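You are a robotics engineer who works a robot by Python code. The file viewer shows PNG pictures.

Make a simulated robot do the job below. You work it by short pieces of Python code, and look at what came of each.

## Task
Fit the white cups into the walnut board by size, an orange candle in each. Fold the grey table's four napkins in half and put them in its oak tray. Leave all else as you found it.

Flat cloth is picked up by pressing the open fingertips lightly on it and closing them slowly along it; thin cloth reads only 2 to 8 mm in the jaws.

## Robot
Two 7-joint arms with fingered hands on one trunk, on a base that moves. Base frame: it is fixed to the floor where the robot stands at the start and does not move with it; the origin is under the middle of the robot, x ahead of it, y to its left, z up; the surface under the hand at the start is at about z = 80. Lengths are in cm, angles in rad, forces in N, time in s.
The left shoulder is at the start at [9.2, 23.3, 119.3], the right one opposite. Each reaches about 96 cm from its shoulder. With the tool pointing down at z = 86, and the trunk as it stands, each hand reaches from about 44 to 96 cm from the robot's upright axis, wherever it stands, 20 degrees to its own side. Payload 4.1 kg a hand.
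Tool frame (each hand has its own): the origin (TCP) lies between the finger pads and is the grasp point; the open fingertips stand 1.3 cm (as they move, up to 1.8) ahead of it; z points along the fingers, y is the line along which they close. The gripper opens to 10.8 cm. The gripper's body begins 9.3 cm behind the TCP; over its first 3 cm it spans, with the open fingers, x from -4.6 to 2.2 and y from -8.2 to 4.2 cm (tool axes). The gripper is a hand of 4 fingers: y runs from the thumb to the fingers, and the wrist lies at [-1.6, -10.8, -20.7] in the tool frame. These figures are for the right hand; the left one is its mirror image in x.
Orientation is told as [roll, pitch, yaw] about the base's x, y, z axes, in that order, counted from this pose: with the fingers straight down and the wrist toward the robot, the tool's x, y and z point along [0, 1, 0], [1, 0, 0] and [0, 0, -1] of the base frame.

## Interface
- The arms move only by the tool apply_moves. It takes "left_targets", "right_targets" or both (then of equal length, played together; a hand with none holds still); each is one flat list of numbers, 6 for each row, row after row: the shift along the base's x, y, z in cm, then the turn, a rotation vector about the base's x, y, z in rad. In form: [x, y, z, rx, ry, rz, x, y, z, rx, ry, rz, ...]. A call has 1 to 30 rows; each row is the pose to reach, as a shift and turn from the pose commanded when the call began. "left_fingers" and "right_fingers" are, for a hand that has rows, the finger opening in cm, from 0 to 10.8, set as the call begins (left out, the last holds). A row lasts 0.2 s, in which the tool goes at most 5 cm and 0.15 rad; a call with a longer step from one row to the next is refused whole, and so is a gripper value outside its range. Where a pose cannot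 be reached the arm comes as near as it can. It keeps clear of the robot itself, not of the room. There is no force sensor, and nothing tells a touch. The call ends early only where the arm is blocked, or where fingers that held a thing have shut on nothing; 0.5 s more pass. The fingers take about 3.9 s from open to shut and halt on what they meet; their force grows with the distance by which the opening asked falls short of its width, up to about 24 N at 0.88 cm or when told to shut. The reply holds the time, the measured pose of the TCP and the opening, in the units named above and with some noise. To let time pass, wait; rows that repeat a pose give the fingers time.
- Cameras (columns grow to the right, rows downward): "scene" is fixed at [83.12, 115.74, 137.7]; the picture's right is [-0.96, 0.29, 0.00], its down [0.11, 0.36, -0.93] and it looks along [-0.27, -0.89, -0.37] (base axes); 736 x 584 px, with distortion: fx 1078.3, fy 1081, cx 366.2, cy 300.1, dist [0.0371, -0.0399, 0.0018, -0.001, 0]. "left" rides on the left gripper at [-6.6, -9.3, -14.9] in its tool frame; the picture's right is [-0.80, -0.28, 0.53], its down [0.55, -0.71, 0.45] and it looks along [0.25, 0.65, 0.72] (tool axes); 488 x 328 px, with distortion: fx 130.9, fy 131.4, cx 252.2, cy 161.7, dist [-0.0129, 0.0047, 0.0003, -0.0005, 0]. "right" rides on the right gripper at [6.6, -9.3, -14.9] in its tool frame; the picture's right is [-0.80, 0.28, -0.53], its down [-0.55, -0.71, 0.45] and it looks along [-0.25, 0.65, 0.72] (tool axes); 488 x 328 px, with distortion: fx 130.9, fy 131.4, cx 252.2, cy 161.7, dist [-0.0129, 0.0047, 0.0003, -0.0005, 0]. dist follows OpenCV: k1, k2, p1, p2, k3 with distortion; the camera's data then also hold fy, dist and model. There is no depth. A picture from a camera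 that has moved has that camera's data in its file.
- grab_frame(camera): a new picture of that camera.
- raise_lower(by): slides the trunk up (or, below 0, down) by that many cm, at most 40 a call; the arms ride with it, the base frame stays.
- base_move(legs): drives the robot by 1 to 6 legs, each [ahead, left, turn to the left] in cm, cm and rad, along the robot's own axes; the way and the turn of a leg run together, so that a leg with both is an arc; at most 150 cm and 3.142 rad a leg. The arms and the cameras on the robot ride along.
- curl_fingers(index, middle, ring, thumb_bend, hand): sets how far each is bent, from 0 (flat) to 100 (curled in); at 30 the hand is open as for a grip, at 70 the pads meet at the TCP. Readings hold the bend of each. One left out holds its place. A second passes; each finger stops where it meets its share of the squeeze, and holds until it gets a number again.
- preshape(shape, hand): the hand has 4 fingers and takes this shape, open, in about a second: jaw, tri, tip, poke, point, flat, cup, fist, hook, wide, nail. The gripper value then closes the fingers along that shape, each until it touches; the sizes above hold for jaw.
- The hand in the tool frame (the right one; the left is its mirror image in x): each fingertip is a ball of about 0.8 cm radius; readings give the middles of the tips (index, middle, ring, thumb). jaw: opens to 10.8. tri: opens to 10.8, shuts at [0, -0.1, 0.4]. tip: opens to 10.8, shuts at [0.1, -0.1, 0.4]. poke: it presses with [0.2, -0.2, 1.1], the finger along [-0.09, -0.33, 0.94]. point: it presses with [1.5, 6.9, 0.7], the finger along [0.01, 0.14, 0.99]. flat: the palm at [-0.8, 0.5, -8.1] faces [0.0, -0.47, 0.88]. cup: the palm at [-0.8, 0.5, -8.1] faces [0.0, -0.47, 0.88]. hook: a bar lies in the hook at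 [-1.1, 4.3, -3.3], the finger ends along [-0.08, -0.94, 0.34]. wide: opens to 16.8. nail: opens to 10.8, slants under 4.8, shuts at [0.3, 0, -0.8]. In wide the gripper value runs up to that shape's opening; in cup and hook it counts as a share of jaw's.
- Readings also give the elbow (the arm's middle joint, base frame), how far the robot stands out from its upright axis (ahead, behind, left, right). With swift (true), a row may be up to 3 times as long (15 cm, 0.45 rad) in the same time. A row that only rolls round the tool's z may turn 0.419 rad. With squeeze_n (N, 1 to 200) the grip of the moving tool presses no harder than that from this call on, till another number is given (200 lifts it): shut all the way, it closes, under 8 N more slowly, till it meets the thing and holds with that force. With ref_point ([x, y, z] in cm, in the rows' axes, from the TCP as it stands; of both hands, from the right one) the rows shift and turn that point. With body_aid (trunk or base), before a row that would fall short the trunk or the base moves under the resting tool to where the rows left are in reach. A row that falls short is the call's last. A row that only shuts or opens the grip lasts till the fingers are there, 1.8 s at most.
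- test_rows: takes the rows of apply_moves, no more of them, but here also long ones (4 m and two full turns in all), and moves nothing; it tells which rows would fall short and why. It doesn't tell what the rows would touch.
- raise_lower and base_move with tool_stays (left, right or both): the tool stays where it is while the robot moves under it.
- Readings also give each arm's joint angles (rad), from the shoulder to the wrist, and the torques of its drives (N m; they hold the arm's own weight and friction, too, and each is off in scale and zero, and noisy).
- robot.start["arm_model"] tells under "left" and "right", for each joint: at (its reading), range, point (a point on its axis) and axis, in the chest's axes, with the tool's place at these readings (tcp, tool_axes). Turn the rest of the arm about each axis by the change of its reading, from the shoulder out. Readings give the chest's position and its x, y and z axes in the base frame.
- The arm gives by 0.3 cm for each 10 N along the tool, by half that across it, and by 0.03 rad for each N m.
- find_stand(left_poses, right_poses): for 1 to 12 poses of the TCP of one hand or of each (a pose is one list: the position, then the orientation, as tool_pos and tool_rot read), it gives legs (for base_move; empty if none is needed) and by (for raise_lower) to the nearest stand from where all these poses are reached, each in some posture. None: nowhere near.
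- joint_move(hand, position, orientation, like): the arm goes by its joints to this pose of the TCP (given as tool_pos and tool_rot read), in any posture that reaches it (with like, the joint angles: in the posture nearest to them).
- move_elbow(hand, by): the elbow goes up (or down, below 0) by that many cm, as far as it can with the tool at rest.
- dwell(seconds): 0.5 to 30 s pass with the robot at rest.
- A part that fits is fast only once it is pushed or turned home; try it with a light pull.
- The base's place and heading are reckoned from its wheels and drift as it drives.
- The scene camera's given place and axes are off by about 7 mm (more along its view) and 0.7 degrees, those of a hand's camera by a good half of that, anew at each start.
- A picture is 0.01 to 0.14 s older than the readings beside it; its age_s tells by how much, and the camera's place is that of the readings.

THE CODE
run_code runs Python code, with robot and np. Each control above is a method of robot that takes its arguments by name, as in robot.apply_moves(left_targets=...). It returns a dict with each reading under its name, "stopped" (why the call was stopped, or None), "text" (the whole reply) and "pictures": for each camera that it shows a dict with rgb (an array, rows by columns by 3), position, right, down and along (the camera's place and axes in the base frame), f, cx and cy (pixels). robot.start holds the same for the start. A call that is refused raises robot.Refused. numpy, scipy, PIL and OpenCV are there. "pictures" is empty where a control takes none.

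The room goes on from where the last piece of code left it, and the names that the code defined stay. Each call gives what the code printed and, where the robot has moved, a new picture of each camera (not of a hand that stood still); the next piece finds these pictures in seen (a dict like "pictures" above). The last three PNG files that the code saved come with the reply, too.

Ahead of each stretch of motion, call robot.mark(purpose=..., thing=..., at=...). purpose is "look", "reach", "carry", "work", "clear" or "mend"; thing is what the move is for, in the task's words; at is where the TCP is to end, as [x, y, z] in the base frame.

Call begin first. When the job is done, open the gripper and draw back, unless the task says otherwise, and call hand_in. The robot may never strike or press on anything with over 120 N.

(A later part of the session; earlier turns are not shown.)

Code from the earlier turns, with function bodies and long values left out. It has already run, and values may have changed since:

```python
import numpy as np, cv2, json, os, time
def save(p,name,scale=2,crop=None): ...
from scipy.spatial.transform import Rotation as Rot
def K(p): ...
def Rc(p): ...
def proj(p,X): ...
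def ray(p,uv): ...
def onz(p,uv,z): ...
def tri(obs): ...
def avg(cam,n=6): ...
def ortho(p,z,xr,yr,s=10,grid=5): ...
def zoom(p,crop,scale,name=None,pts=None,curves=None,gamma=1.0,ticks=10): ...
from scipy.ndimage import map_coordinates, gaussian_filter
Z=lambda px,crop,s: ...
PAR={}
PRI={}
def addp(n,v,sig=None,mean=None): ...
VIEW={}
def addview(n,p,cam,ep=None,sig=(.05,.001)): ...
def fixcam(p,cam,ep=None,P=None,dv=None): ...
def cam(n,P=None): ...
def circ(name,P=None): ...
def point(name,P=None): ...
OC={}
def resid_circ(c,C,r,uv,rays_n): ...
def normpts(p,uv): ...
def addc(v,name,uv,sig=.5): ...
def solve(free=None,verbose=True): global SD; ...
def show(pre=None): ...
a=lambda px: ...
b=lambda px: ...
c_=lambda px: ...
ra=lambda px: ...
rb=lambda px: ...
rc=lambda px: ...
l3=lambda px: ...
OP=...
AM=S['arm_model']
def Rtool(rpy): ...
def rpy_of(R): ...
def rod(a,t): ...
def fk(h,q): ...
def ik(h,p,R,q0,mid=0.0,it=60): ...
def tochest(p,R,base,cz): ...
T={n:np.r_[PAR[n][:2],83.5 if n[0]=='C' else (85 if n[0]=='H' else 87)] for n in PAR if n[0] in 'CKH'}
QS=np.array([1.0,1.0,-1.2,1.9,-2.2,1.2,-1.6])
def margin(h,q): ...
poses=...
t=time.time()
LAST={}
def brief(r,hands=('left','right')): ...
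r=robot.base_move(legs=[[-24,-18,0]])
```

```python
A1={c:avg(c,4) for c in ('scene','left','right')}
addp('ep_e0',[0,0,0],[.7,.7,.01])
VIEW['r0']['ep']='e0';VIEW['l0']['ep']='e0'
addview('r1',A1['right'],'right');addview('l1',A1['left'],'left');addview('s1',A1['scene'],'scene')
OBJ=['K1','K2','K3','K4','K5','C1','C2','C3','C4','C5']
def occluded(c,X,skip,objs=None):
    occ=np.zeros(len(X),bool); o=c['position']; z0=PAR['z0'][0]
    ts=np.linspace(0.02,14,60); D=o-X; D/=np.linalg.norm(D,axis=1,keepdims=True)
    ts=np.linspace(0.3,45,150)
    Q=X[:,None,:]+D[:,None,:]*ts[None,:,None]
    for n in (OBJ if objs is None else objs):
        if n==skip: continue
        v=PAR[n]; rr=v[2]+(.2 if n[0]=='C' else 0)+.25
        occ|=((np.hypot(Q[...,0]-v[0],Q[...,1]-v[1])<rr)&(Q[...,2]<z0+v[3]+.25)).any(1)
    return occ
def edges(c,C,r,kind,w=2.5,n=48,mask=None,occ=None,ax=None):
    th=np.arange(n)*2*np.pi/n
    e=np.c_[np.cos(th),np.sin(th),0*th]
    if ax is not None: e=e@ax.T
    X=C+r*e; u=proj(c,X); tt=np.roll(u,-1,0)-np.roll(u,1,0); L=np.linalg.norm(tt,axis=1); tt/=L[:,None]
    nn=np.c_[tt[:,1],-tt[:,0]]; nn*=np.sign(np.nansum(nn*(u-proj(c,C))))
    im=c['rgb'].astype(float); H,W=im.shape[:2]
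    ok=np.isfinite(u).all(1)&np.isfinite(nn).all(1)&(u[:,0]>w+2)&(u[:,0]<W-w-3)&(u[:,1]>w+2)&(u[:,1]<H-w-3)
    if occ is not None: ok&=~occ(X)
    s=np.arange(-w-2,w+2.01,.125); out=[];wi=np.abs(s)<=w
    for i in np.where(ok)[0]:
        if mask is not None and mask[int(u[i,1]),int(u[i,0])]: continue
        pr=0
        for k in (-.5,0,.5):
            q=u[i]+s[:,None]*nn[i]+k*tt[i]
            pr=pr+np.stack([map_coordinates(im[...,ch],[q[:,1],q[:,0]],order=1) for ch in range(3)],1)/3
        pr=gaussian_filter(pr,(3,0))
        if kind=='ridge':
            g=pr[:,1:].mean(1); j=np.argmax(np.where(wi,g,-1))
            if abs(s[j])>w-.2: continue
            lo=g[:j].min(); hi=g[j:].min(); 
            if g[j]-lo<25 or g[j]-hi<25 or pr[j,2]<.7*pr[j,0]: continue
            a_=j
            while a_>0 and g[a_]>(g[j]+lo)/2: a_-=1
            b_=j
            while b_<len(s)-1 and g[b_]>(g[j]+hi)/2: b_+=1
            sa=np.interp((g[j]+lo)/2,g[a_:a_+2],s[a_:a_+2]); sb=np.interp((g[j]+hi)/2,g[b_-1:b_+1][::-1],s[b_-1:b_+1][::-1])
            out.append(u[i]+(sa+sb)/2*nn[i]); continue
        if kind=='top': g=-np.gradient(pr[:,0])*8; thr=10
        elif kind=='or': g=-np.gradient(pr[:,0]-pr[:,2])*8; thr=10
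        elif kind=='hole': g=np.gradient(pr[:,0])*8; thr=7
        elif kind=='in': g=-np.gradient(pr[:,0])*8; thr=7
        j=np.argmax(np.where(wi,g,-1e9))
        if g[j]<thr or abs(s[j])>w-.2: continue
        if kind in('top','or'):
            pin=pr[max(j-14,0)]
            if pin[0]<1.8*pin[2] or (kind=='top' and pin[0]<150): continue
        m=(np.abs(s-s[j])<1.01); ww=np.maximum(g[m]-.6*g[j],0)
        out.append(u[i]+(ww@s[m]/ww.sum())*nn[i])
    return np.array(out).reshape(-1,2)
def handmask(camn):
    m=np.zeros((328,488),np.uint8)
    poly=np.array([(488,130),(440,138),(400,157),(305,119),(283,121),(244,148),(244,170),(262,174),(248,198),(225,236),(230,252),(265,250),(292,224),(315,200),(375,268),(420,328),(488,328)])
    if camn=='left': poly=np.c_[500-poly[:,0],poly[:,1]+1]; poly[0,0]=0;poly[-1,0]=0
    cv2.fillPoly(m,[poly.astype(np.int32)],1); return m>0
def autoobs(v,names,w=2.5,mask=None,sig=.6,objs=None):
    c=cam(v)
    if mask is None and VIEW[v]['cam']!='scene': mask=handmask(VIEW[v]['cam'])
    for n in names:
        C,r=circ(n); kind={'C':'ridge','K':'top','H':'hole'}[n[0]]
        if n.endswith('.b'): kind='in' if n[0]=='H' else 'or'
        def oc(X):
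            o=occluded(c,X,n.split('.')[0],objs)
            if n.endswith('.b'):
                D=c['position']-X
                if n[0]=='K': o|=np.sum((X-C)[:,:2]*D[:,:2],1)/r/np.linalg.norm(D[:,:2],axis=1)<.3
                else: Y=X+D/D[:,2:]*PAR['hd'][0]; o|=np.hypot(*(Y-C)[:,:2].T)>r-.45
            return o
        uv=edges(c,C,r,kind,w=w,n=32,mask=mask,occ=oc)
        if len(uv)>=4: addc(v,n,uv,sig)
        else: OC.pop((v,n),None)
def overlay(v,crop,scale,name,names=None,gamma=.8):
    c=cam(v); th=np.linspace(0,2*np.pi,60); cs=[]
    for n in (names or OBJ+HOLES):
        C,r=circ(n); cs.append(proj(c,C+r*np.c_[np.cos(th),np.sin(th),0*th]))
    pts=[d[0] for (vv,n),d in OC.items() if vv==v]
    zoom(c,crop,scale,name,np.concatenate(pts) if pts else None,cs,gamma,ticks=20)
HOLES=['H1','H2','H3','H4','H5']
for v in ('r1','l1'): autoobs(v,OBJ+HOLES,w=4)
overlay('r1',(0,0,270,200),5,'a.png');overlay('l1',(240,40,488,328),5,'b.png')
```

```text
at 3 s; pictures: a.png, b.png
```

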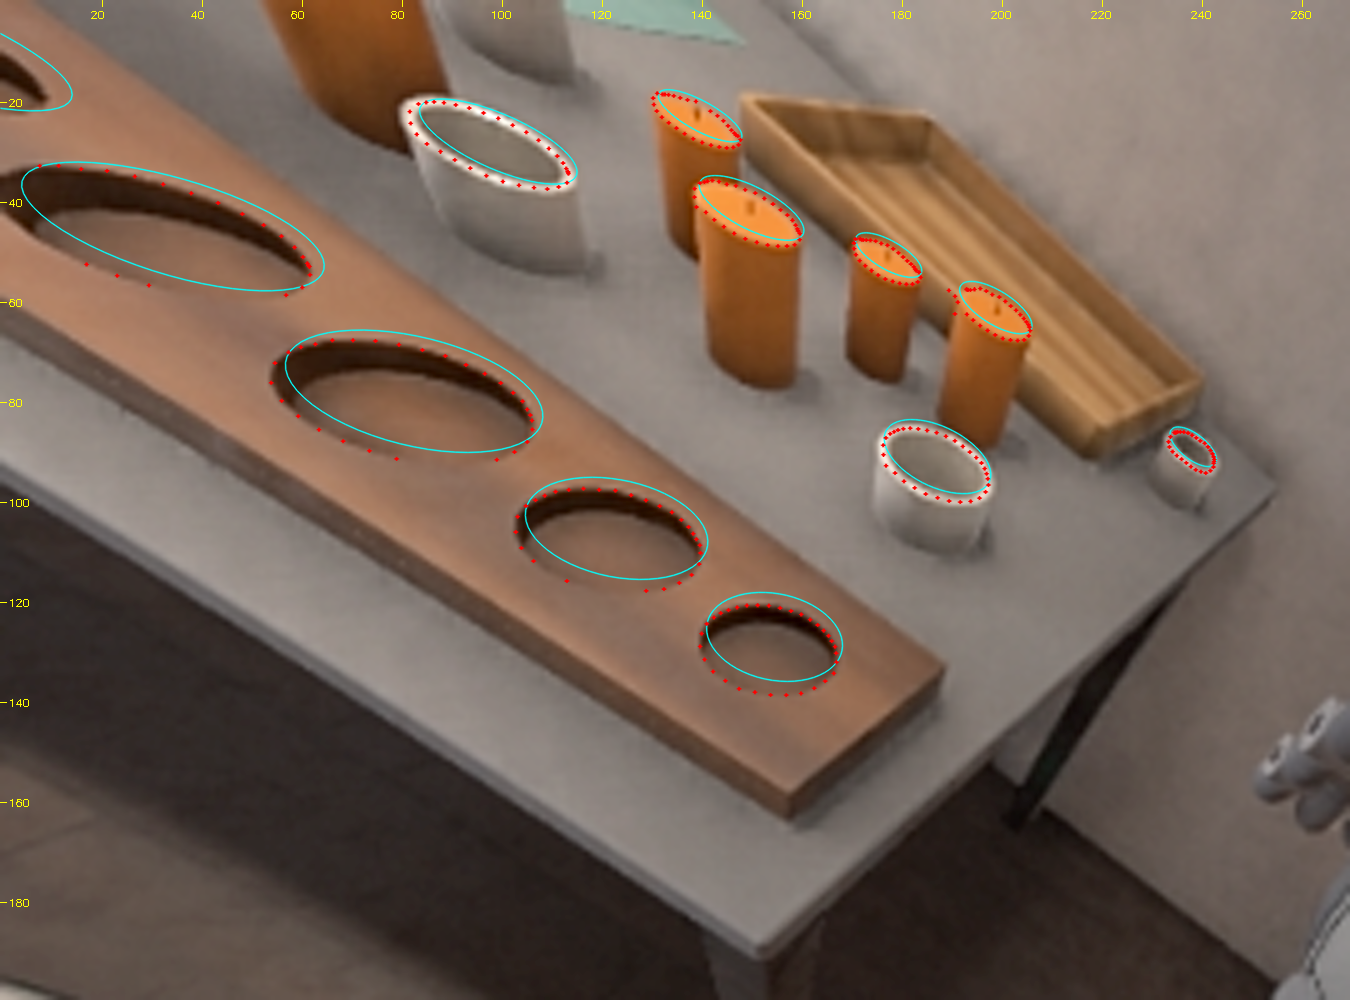

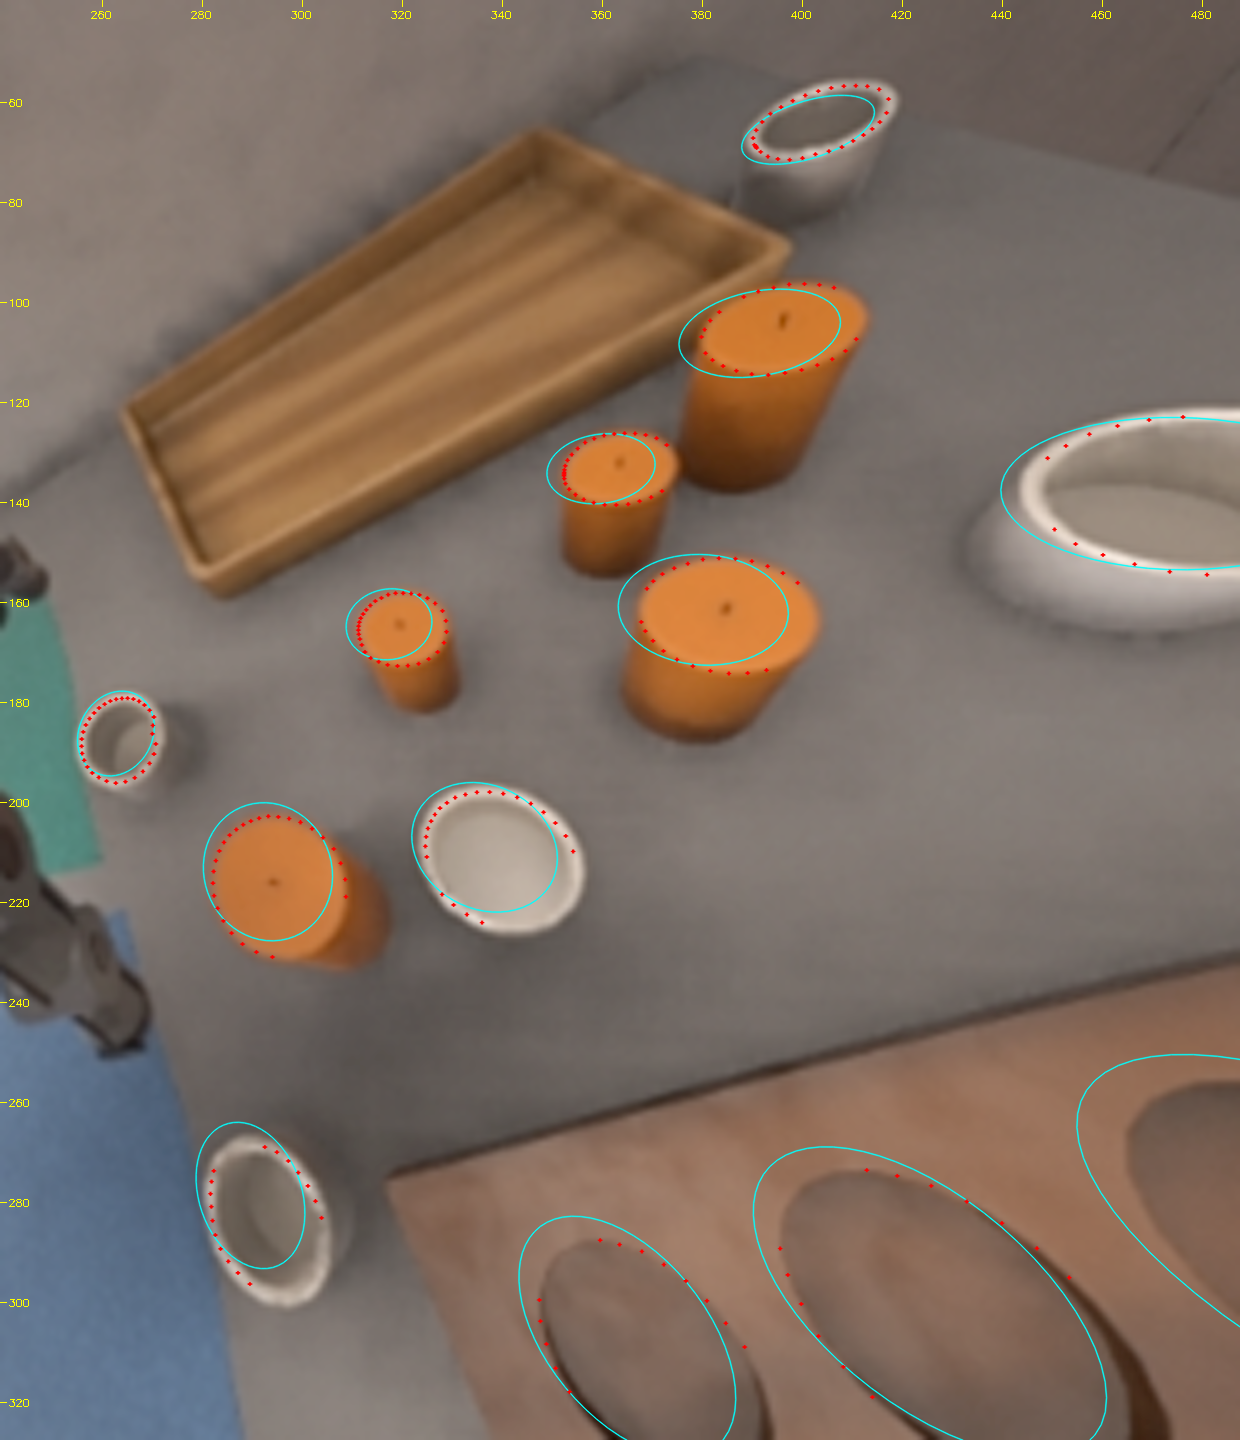

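```python
OP[:]=[(v,n,uv,s*(2 if n[0] in 'KCH' else 1)) for v,n,uv,s in OP]
OP+=[('r1','B1',Z((945,667),(0,0),5),.7),('r1','B2',Z((790,796),(0,0),5),.7),('r1','Ng1',Z((746,44),(0,0),5),1),('l1','Ng2',Z((103,862),(240,40),5),1)]
addp('B4',(31.7,-15.8),5); OP+=[('l1','B4',Z((385,1184),(240,40),5),.7)]
solve()
KB=[k+'.b' for k in OBJ[:5]]; HB=[h+'.b' for h in HOLES]
for w in (3,2):
    for v in ('r0','r1','l1'): autoobs(v,OBJ+HOLES+KB+HB,w=w)
    autoobs('l0',['C1'],w=w); autoobs('s1',OBJ+HOLES+KB+HB,w=min(w,2))
    solve()
show()
overlay('r1',(0,0,270,200),5,'a.png');overlay('l1',(240,40,488,328),4,'b.png');overlay('s1',(180,195,530,350),4,'c.png')
```

```text
it 5 rms 0.32 bad [('r0', 'C4', 0.7), ('l1', 'Ng2', 0.56), ('r0', 'K2.b', 1.18), ('r0', 'K3.b', 0.52), ('r0', 'K4.b', 0.8), ('r0', 'K5.b', 0.62)]
it 4 rms 0.48 bad [('r0', 'C4', 0.7), ('r0', 'Ng1', 0.93), ('s0', 'Ng1', 1.61), ('s0', 'Ng2', 0.83), ('r1', 'B1', 0.54), ('r1', 'Ng1', 0.68), ('l1', 'Ng2', 0.79), ('s0', 'K4.b', 0.91), ('s0', 'K2.b', 0.9), ('s0', 'K5.b', 1.04), ('s0', 'C1.b', 0.91), ('s0', 'K5', 0.64), ('r0', 'K4.b', 0.66), ('r1', 'K5', 0.57), ('r0', 'K5', 0.64), ('r1', 'K5.b', 0.59), ('l1', 'K2.b', 0.68), ('l1', 'K3.b', 0.82), ('l1', 'K4.b', 0.77), ('s1', 'K3', 0.56), ('s1', 'K2.b', 0.52)]
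it 2 rms 0.46 bad [('r0', 'C4', 0.72), ('r0', 'Ng1', 0.92), ('s0', 'Ng1', 1.58), ('s0', 'Ng2', 0.85), ('r1', 'B1', 0.54), ('r1', 'Ng1', 0.7), ('l1', 'Ng2', 0.78), ('s0', 'K4.b', 0.93), ('s0', 'K2.b', 0.93), ('s0', 'K3.b', 0.54), ('s0', 'K5.b', 1.08), ('s0', 'C1.b', 0.92), ('s0', 'K5', 0.67), ('r0', 'K4.b', 0.67), ('r0', 'K5', 0.52), ('r1', 'K4.b', 0.58), ('r1', 'K5.b', 0.67), ('l1', 'K2.b', 0.68), ('l1', 'K3.b', 0.84), ('l1', 'K4.b', 0.79), ('s1', 'K3', 0.56), ('s1', 'K2.b', 0.54)]
cam_scene [ 0.315 -0.456 -0.391  0.003 -0.003 -0.01 ] +- [0.524 0.35  0.891 0.001 0.003 0.002]
cam_left [-0.087  0.127  0.636 -0.011  0.008  0.015] +- [0.26  0.235 0.299 0.003 0.003 0.003]
cam_right [ 0.142  0.024 -0.079 -0.003  0.002  0.001] +- [0.27  0.284 0.323 0.002 0.002 0.002]
z0 [80.192] +- [0.316]
K1 [ 40.122 -18.667   2.535   9.761] +- [0.28  0.266 0.018 0.057]
K2 [ 47.703 -28.488   1.806   6.697] +- [0.297 0.256 0.015 0.042]
K3 [ 41.376 -36.553   2.15    8.229] +- [0.288 0.246 0.015 0.049]
K4 [ 48.791 -39.288   1.796   6.683] +- [0.305 0.251 0.016 0.043]
K5 [ 49.489 -46.004   2.175   8.162] +- [0.311 0.255 0.017 0.051]
C1 [ 52.096 -13.159   2.549   3.99 ] +- [0.307 0.288 0.018 0.033]
C2 [ 31.203 -11.098   2.203   4.105] +- [0.273 0.283 0.019 0.042]
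C3 [ 38.568 -25.987   2.55    4.022] +- [0.28  0.254 0.017 0.039]
C4 [ 39.203 -49.499   2.898   3.972] +- [0.296 0.253 0.022 0.039]
C5 [ 60.259 -59.018   2.185   3.852] +- [0.355 0.288 0.022 0.049]
H1 [ 25.297 -20.679   2.554] +- [0.269 0.26  0.02 ]
H2 [ 24.794 -28.086   2.907] +- [0.271 0.249 0.019]
H3 [ 24.247 -36.32    3.254] +- [0.274 0.243 0.02 ]
H4 [ 23.695 -44.524   2.907] +- [0.28  0.246 0.018]
H5 [ 23.204 -51.921   2.546] +- [0.287 0.254 0.017]
hb [2.859] +- [0.04]
hd [1.374] +- [0.019]
B1 [ 28.014 -57.612] +- [0.303 0.282]
B2 [ 17.598 -57.075] +- [0.312 0.294]
B3 [ 20.437 -15.118] +- [0.31  0.374]
Ng1 [ 72.832 -11.135] +- [0.387 0.348]
Ng2 [47.921 -7.511] +- [0.307 0.32 ]
Ng3 [51.098 17.228] +- [0.336 0.418]
Np3 [51.1   20.557] +- [0.34  0.429]
ep_e0 [-0.562 -0.268  0.   ] +- [0.147 0.134 0.001]
B4 [ 30.74  -15.673] +- [0.287 0.303]
at 3 s; pictures: a.png, b.png, c.png
```

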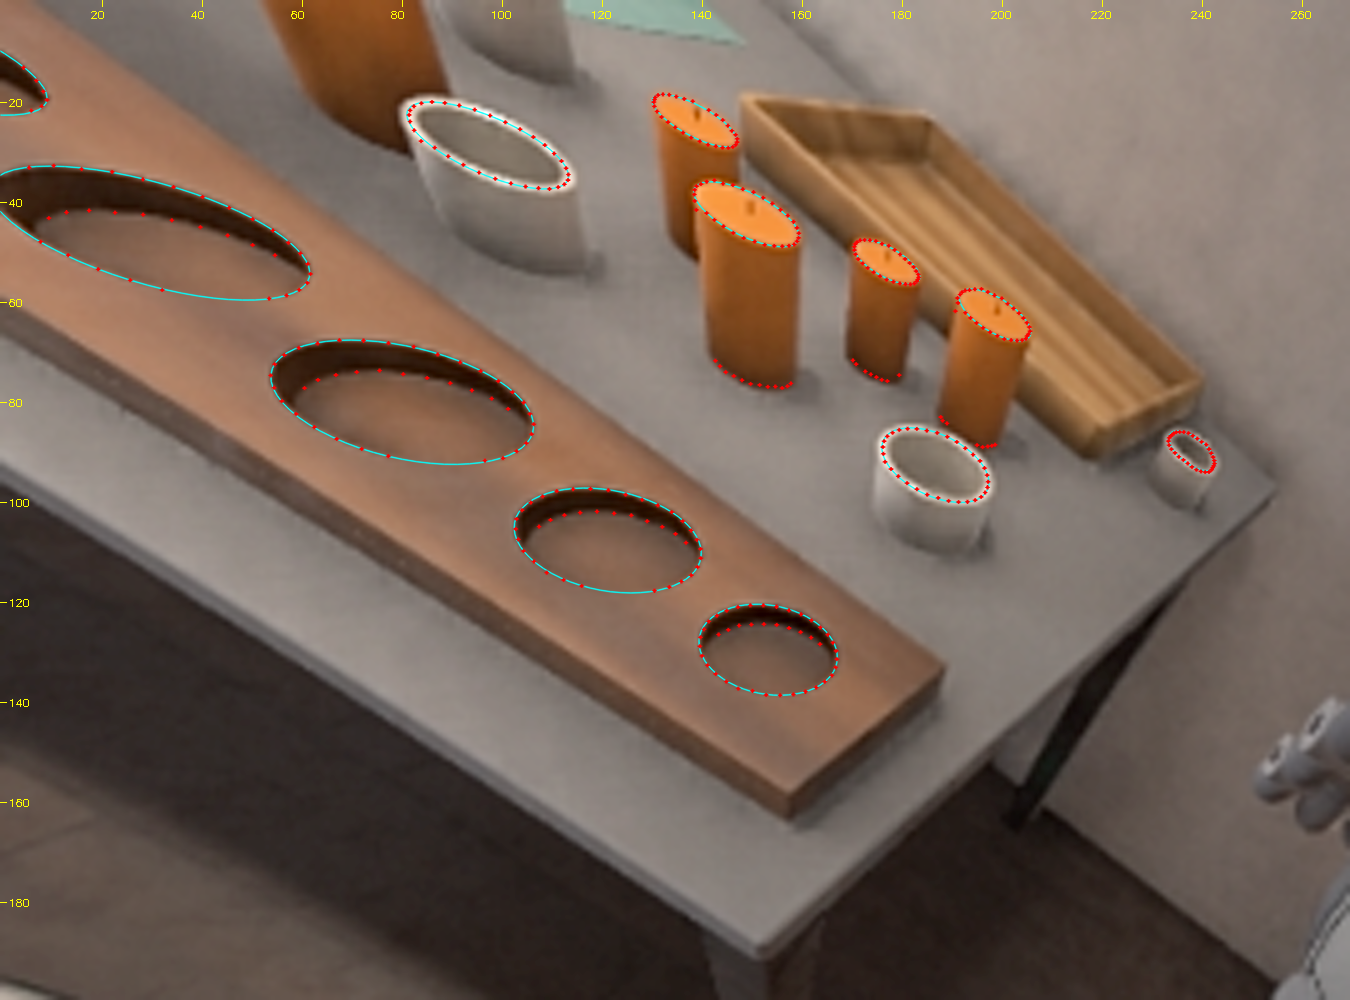

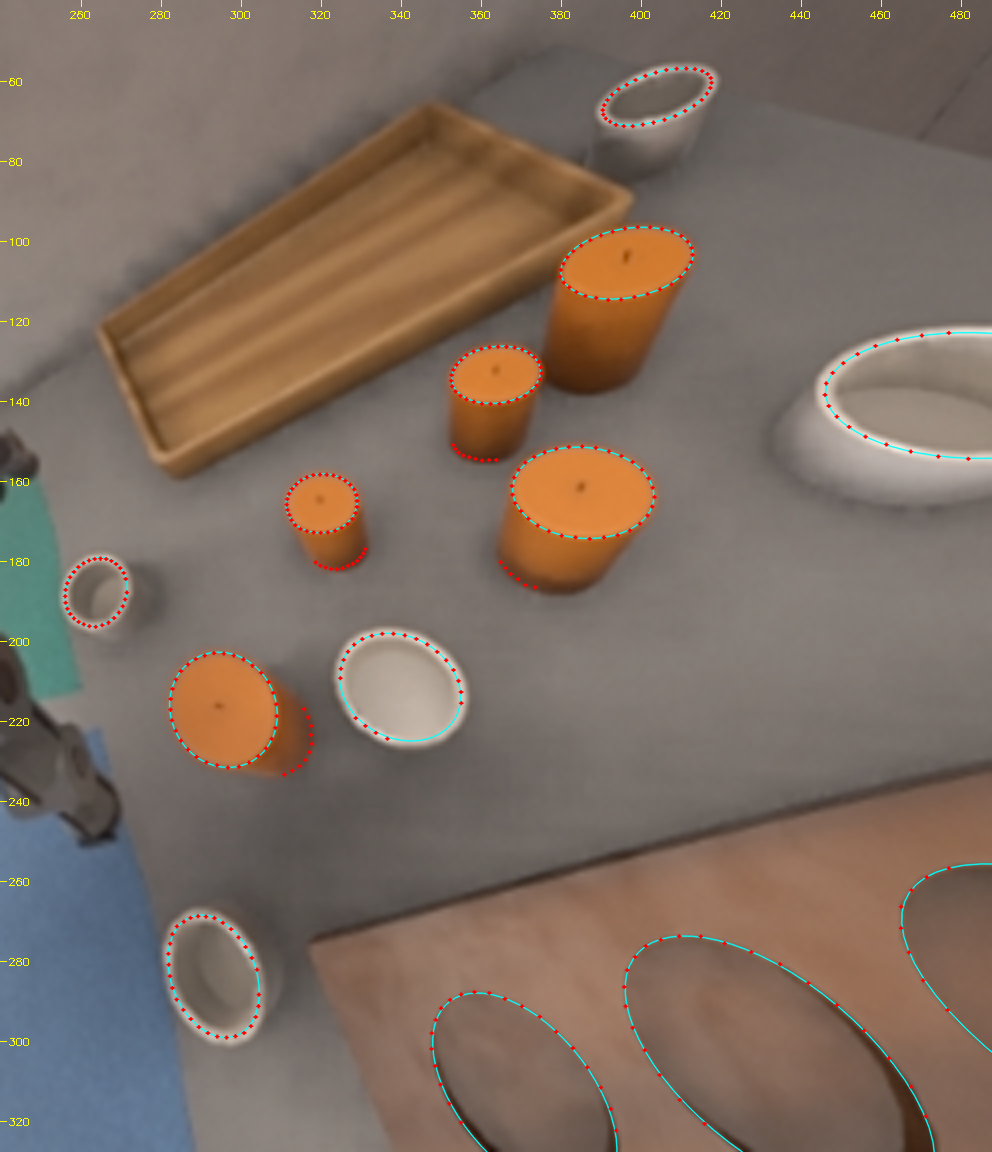

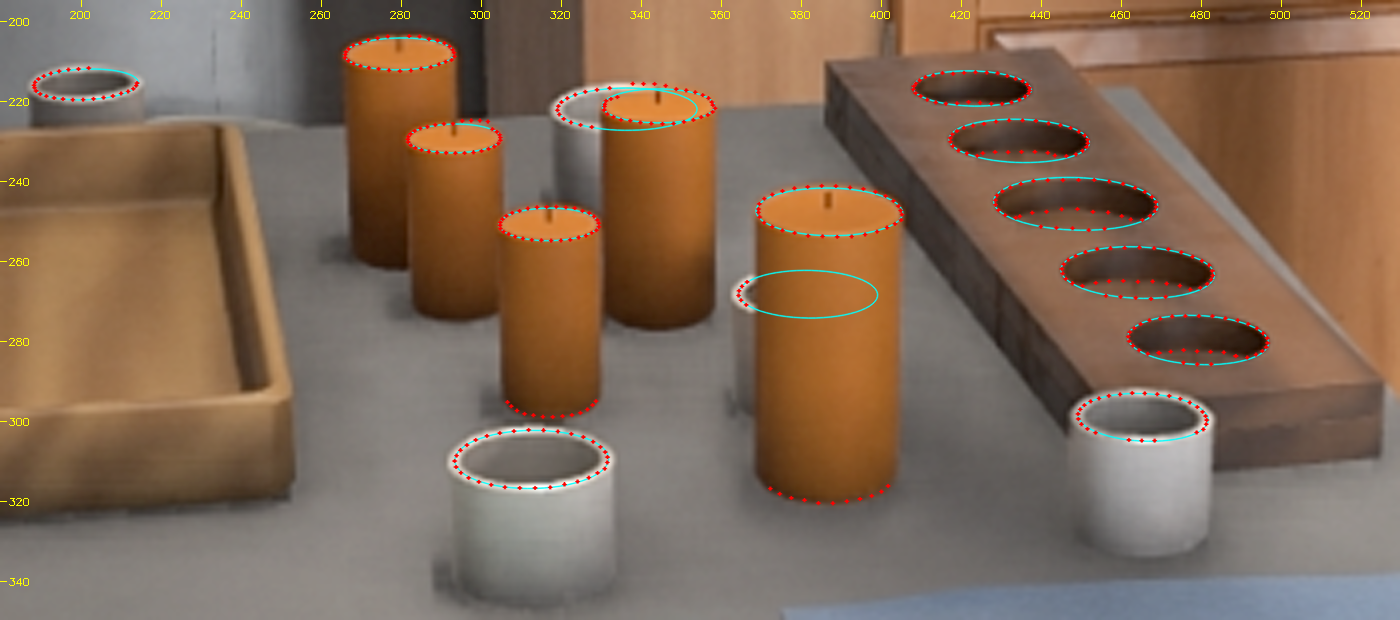

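```python
# tie cup heights, soften colour-blurred candle bottoms
for n in OBJ[5:]: PRI[n][0][3]=4.0; PRI[n][1][3]=.02
for k in list(OC):
    if k[1][0] in 'KC' and k[1].endswith('.b'): OC[k]=OC[k][:2]+(2.5,)
solve(verbose=False); show(('cam','z0','K','C','H','h'))
CMD={}
def sync(hands=('left','right')):
    for h in hands: CMD[h]=(np.array(LAST[h+'_tool_pos'],float),Rtool(LAST[h+'_tool_rot']))
sync()
from scipy.spatial.transform import Slerp
def dense(p0,R0_,wps,blend=4.0):
    """polyline through waypoints [(pos,rpy)], corners rounded; returns dense pos, rotvec(rel. to start)"""
    P=[np.array(p0,float)]; W=[np.zeros(3)]; B=[0]
    for w in wps:
        P.append(np.array(w[0],float)); W.append(W[-1] if len(w)<2 or w[1] is None else Rot.from_matrix(Rtool(w[1])@R0_.T).as_rotvec()); B.append(w[2] if len(w)>2 else blend)
    V=np.c_[P,np.array(W)*30]; out=[V[0]]
    for i in range(1,len(V)):
        if i==len(V)-1: out+=list(np.linspace(out[-1],V[i],40)[1:]); break
        a_=V[i-1]-V[i]; b_=V[i+1]-V[i]; la=np.linalg.norm(a_)+1e-9; lb=np.linalg.norm(b_)+1e-9
        pa=V[i]+a_/la*min(B[i],la*(.5 if i>1 else .9)); pb=V[i]+b_/lb*min(B[i],lb*(.5 if i<len(V)-2 else .9))
        out+=list(np.linspace(out[-1],pa,40)[1:])
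        for t in np.linspace(0,1,30)[1:]: out.append((1-t)**2*pa+2*t*(1-t)*V[i]+t*t*pb)
    return np.array(out)
def timing(L,v,v0,v1,acc):
    s=np.linspace(0,L,400); vv=np.minimum(v,np.minimum(np.sqrt(v0**2+2*acc*s),np.sqrt(v1**2+2*acc*(L-s))))
    t=np.r_[0,np.cumsum(np.diff(s)/((vv[1:]+vv[:-1])/2))]; return s,t
def plan(paths,v=4.2,v0=1.0,v1=.8,acc=1.0,n=None,blend=4.0):
    D={};TT={}
    for h,wps in paths.items():
        d=dense(*CMD[h],wps,blend); dd=np.diff(d,axis=0)
        al=np.r_[0,np.cumsum(np.maximum(np.linalg.norm(dd[:,:3],axis=1),np.linalg.norm(dd[:,3:],axis=1)*1.1)+1e-9)]
        D[h]=(d,al); TT[h]=timing(al[-1],v,v0,v1,acc)
    N=max(n or 1,max(int(np.ceil(t[-1])) for s,t in TT.values())); rows={}
    for h,(d,al) in D.items():
        s,t=TT[h]; ss=np.interp(np.arange(1,N+1)/N*t[-1],t,s)
        x=np.stack([np.interp(ss,al,d[:,k]) for k in range(6)],1); x[:,:3]-=CMD[h][0]; x[:,3:]/=30; rows[h]=x
    return rows
def test(rows):
    r=robot.test_rows(**{h+'_targets':x.ravel().round(4).tolist() for h,x in rows.items()}); print(len(list(rows.values())[0]),'rows:',r['text'].split('\n')[0]); return r
def play(rows,fingers=None,quiet=False,**kw):
    for h,f in (fingers or {}).items(): kw[h+'_fingers']=float(f)
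    r=robot.apply_moves(**{h+'_targets':x.ravel().round(4).tolist() for h,x in rows.items()},**kw)
    for h,x in rows.items(): CMD[h]=(CMD[h][0]+x[-1,:3].round(4),Rot.from_rotvec(x[-1,3:].round(4)).as_matrix()@CMD[h][1])
    if quiet: LAST.update({k:v for k,v in r.items() if k not in('pictures','text')})
    else: brief(r,list(rows))
    for h in rows:
        e=np.array(r[h+'_tool_pos'])-CMD[h][0]
        if not quiet or np.abs(e).max()>.3: print('   err',h,e.round(2),Rot.from_matrix(Rtool(r[h+'_tool_rot'])@CMD[h][1].T).as_rotvec().round(3))
    if r['stopped']: print('STOPPED',r['text'][:600]); sync(list(rows))
    return r
rows=plan({'left':[((22,18,103),(0,0,0))]}); test(rows)
base=LAST['robot x, y, heading']
q,e,pts=ik('right',*tochest([36,-52,100],Rtool([0,0,-.25]),base,117.3),QS,mid=.5); print(q.round(2),e,pts[3]+[base[0],base[1],117.3])
```

```text
cam_scene [ 0.449 -0.627 -0.008  0.003 -0.005 -0.004] +- [0.521 0.338 0.832 0.001 0.003 0.002]
cam_left [-0.002  0.133  0.577 -0.004  0.004  0.013] +- [0.258 0.235 0.299 0.002 0.003 0.003]
cam_right [ 0.064 -0.083 -0.013  0.001  0.007  0.001] +- [0.267 0.279 0.322 0.002 0.002 0.002]
z0 [80.329] +- [0.302]
K1 [ 40.246 -18.786   2.529   9.714] +- [0.278 0.264 0.019 0.036]
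K2 [ 47.81  -28.581   1.809   6.721] +- [0.293 0.255 0.015 0.025]
K3 [ 41.505 -36.601   2.157   8.227] +- [0.285 0.246 0.015 0.03 ]
K4 [ 48.899 -39.329   1.816   6.735] +- [0.301 0.251 0.016 0.027]
K5 [ 49.587 -46.027   2.18    8.223] +- [0.307 0.254 0.017 0.032]
C1 [ 52.232 -13.287   2.539   4.007] +- [0.302 0.284 0.017 0.016]
C2 [ 31.393 -11.233   2.196   4.005] +- [0.271 0.279 0.018 0.017]
C3 [ 38.74  -26.082   2.54    4.001] +- [0.278 0.253 0.017 0.017]
C4 [ 39.369 -49.507   2.89    3.999] +- [0.293 0.252 0.021 0.017]
C5 [ 60.372 -59.03    2.186   3.999] +- [0.348 0.285 0.022 0.018]
H1 [ 25.519 -20.776   2.547] +- [0.268 0.258 0.02 ]
H2 [ 25.017 -28.163   2.896] +- [0.269 0.248 0.018]
H3 [ 24.472 -36.369   3.244] +- [0.272 0.243 0.019]
H4 [ 23.929 -44.544   2.897] +- [0.278 0.245 0.017]
H5 [ 23.438 -51.918   2.539] +- [0.285 0.252 0.016]
hb [2.773] +- [0.028]
hd [1.373] +- [0.019]
13 rows: every row is in reach
[ 1.45  1.47 -1.4   1.92 -1.96  1.13 -1.98] 8.825098071129946e-05 [  1.88508697 -74.49196348 127.83646535]
at 3 s; pictures: scene
```

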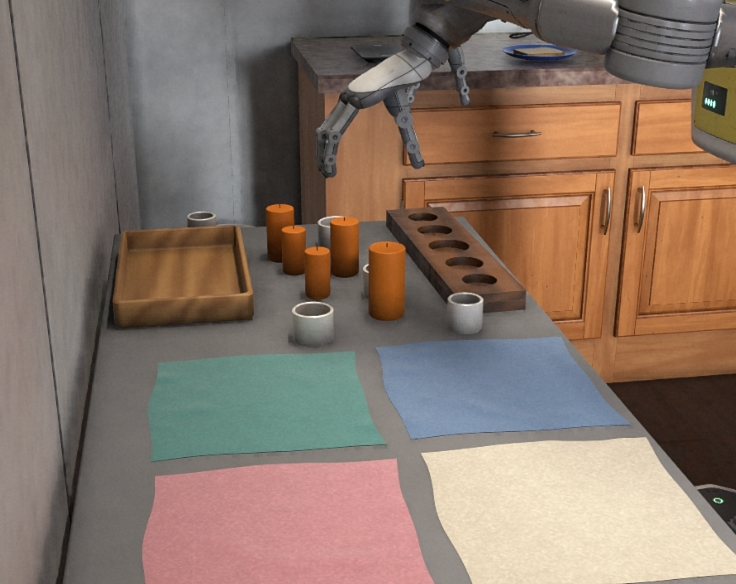

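```python
def chest():
    return np.array(LAST['chest position']),np.array(LAST['chest axes']).T
def fkw(h,q):
    p,R,pts,ax=fk(h,q); c,A=chest(); return c+A@p,A@R,c+pts@A.T
def ikw(h,p,rpy,q0=None,mid=.5):
    c,A=chest(); return ik(h,A.T@(np.array(p)-c),A.T@Rtool(rpy),QS if q0 is None else q0,mid=mid)
q1,e,_=ikw('right',[37,-50.5,97],[0,0,-.25]); q0=np.array(LAST['right_joint angles']); print(q1.round(2),e)
for t in np.linspace(0,1,9):
    p,R,pts=fkw('right',q0+(q1-q0)*t); print(p.round(1),rpy_of(R).round(2),pts[3].round(0))
print(tri([(cam('r1'),np.array([260,265.])),(cam('s1'),np.array([318,79.]))]))
```

```text
[ 1.45  1.39 -1.44  1.89 -2.02  1.11 -1.91] 0.00010837705759969976
[ 14.  -72.8  98.5] [ 0. -0.  0.] [-12. -65. 148.]
[ 16.3 -75.5  98.4] [ 0.02 -0.12 -0.15] [-16. -69. 145.]
[ 18.8 -76.5  97.2] [ 0.07 -0.18 -0.29] [-18. -73. 140.]
[ 21.8 -75.6  95.3] [ 0.14 -0.19 -0.39] [-18. -76. 135.]
[ 25.4 -72.6  93.6] [ 0.18 -0.16 -0.44] [-16. -78. 131.]
[ 29.2 -68.1  92.6] [ 0.2  -0.11 -0.44] [-12. -79. 127.]
[ 32.7 -62.4  92.8] [ 0.17 -0.06 -0.4 ] [ -6. -79. 125.]
[ 35.3 -56.3  94.3] [ 0.11 -0.02 -0.33] [ -1. -77. 125.]
[ 37.  -50.5  97. ] [ 0.    0.   -0.25] [  5. -73. 127.]
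(array([ 19.86723658, -84.84616374,  96.61778421]), [array([ 41.8, -68. ]), array([68.1, 21.2])])
at 3 s; pictures: none, as the robot has not moved
```

```python
cc=onz(cam('r1'),[260,265],0); print('cabinet foot',cc,onz(cam('r0'),[271,312.5],0))
assert cc[1]<-105
robot.mark(purpose='clear',thing='left hand out of the way of the cups',at=[22,18,103])
r=play(rows)
robot.mark(purpose='reach',thing='large white cup',at=[37.5,-50.3,97])
r=robot.joint_move(hand='right',position=[37.5,-50.3,97],orientation=[0,0,-.25],like=q1.round(3).tolist()); brief(r,['right'])
r=robot.preshape(shape='tri',hand='right'); brief(r,['right']); print(r['right_fingertips'], r['chest position'])
```

```text
cabinet foot [  17.00157604 -146.27911814    0.        ] [  16.63459573 -146.22208069    0.        ]
t=6.2 stopped=None base=[-24.53, -18.32, 0.003]
 left pos [21.9, 18.07, 103.11] rot [0.002, 0.002, 0.002] open 10.76 bend [30.0, 30.0, 30.0, 30.0] q [ 1.13  1.89 -1.06  2.25 -1.75  0.95 -2.31]
   err left [-0.1   0.07  0.11] [0.002 0.002 0.002]
t=10.2 stopped=None base=[-24.53, -18.32, 0.003]
 right pos [37.57, -50.27, 96.96] rot [0.0, 0.003, -0.246] open 10.79 bend [30.0, 30.0, 30.0, 30.0] q [ 1.42  1.38 -1.4   1.88 -2.02  1.12 -1.92]
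t=11.1 stopped=None base=[-24.53, -18.32, 0.003]
 right pos [37.55, -50.32, 96.98] rot [0.0, 0.003, -0.246] open 10.54 bend [30.0, 30.0, 93.0, 31.0] q [ 1.42  1.38 -1.4   1.88 -2.02  1.12 -1.92]
[[0.97, 6.09, 0.3], [-1.05, 6.12, 0.44], [-2.71, -0.79, -5.73], [-0.68, -6.13, 0.25]] [-24.16, -18.47, 117.23]
at 11 s; pictures: scene, right, left
```

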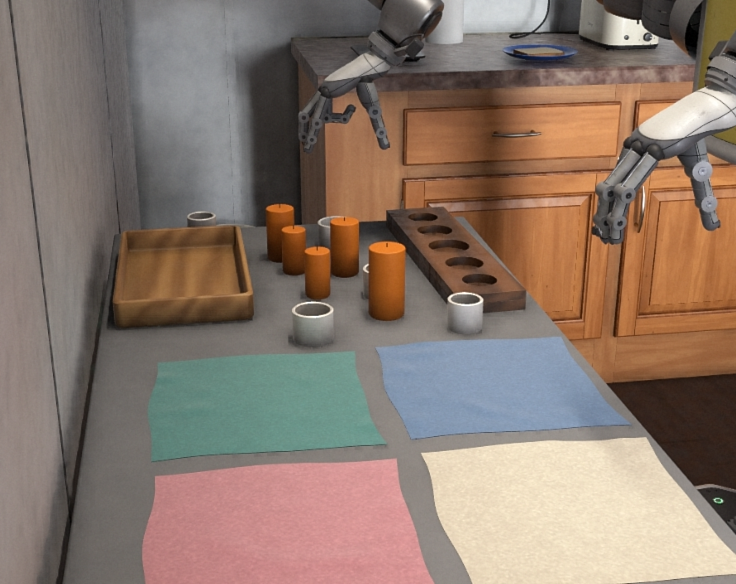

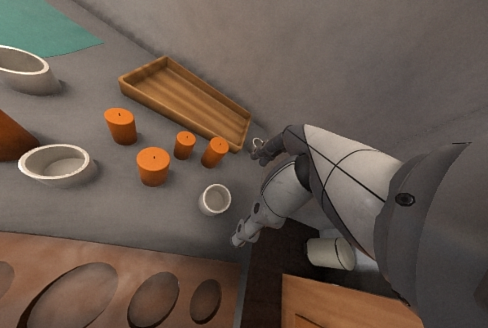

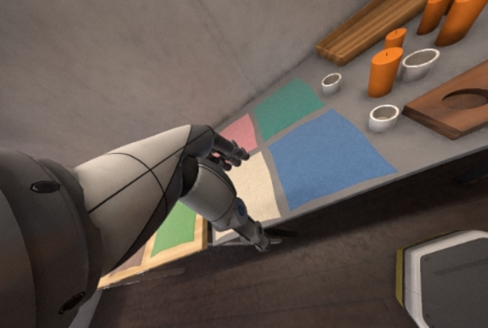

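```python
A2={c:avg(c,3) for c in ('scene','left','right')}
addview('r2',A2['right'],'right');addview('l2',A2['left'],'left');addview('s2',A2['scene'],'scene')
for w in (3,2):
    autoobs('r2',OBJ+HOLES,w=w); autoobs('l2',OBJ+HOLES,w=w); solve(verbose=(w==2))
show(('cam','z0','K','C','H','h'))
def toolpose(h): return np.array(LAST[h+'_tool_pos'],float),Rtool(LAST[h+'_tool_rot'])
def tips(h):
    p,R=toolpose(h); return p+np.array(LAST[h+'_fingertips'])@R.T
def ball(c,X,r=.8):
    d=X-c['position']; d/=np.linalg.norm(d); a_=np.cross(d,[0.1,0,1]); a_/=np.linalg.norm(a_); b_=np.cross(d,a_); th=np.linspace(0,2*np.pi,30)[:,None]
    return proj(c,X+r*(np.cos(th)*a_+np.sin(th)*b_))
c=cam('r2'); zoom(c,(180,110,330,260),8,'a.png',curves=[ball(c,X) for X in tips('right')],gamma=.7)
c=cam('s2'); zoom(c,(280,40,420,170),8,'b.png',curves=[ball(c,X) for X in tips('right')],gamma=.7)
zoom(c,(580,100,736,260),7,'c.png',curves=[ball(c,X) for X in tips('left')],gamma=.7);
```

```text
it 1 rms 0.36 bad [('r0', 'C4', 0.74), ('r0', 'Ng1', 0.63), ('l0', 'Ng3', 0.53), ('l0', 'Np3', 0.62), ('s0', 'Ng1', 0.81), ('s0', 'Ng2', 0.87), ('l1', 'Ng2', 0.73), ('s0', 'K4.b', 0.53), ('s0', 'K2.b', 0.72), ('s0', 'K5.b', 0.64), ('s0', 'C1.b', 0.7), ('s0', 'C2.b', 0.72), ('r0', 'K4.b', 0.92), ('r0', 'K5.b', 0.6), ('r0', 'K5', 0.51), ('r1', 'K3.b', 0.6), ('r1', 'K4.b', 0.81), ('r1', 'K5.b', 0.96), ('l1', 'K2.b', 0.99), ('l1', 'K3.b', 1.04), ('l1', 'K4.b', 1.15), ('s1', 'K3', 0.55)]
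cam_scene [ 0.76  -0.703  0.128  0.003 -0.006 -0.005] +- [0.36  0.283 0.395 0.001 0.002 0.001]
cam_left [ 0.006  0.198  0.53  -0.006  0.004  0.012] +- [0.234 0.217 0.267 0.002 0.002 0.001]
cam_right [ 0.043 -0.081 -0.05   0.001  0.006  0.   ] +- [0.219 0.209 0.266 0.001 0.002 0.001]
z0 [80.361] +- [0.267]
K1 [ 40.111 -18.792   2.524   9.714] +- [0.221 0.216 0.012 0.021]
K2 [ 47.678 -28.56    1.809   6.718] +- [0.217 0.209 0.01  0.019]
K3 [ 41.394 -36.587   2.156   8.223] +- [0.214 0.205 0.01  0.022]
K4 [ 48.787 -39.297   1.811   6.733] +- [0.213 0.203 0.012 0.022]
K5 [ 49.488 -45.988   2.18    8.22 ] +- [0.211 0.201 0.013 0.024]
C1 [ 52.073 -13.284   2.537   4.006] +- [0.226 0.22  0.011 0.016]
C2 [ 31.254 -11.266   2.192   4.008] +- [0.228 0.223 0.013 0.017]
C3 [ 38.618 -26.075   2.537   4.   ] +- [0.22  0.213 0.009 0.016]
C4 [ 39.279 -49.475   2.886   4.   ] +- [0.211 0.201 0.013 0.017]
C5 [ 60.274 -58.964   2.183   3.997] +- [0.212 0.2   0.019 0.018]
H1 [ 25.39  -20.798   2.544] +- [0.225 0.219 0.014]
H2 [ 24.907 -28.178   2.895] +- [0.223 0.215 0.012]
H3 [ 24.369 -36.377   3.247] +- [0.22  0.211 0.01 ]
H4 [ 23.844 -44.53    2.893] +- [0.218 0.207 0.009]
H5 [ 23.361 -51.904   2.537] +- [0.216 0.204 0.01 ]
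hb [2.775] +- [0.025]
hd [1.372] +- [0.017]
at 11 s; pictures: a.png, b.png, c.png
```

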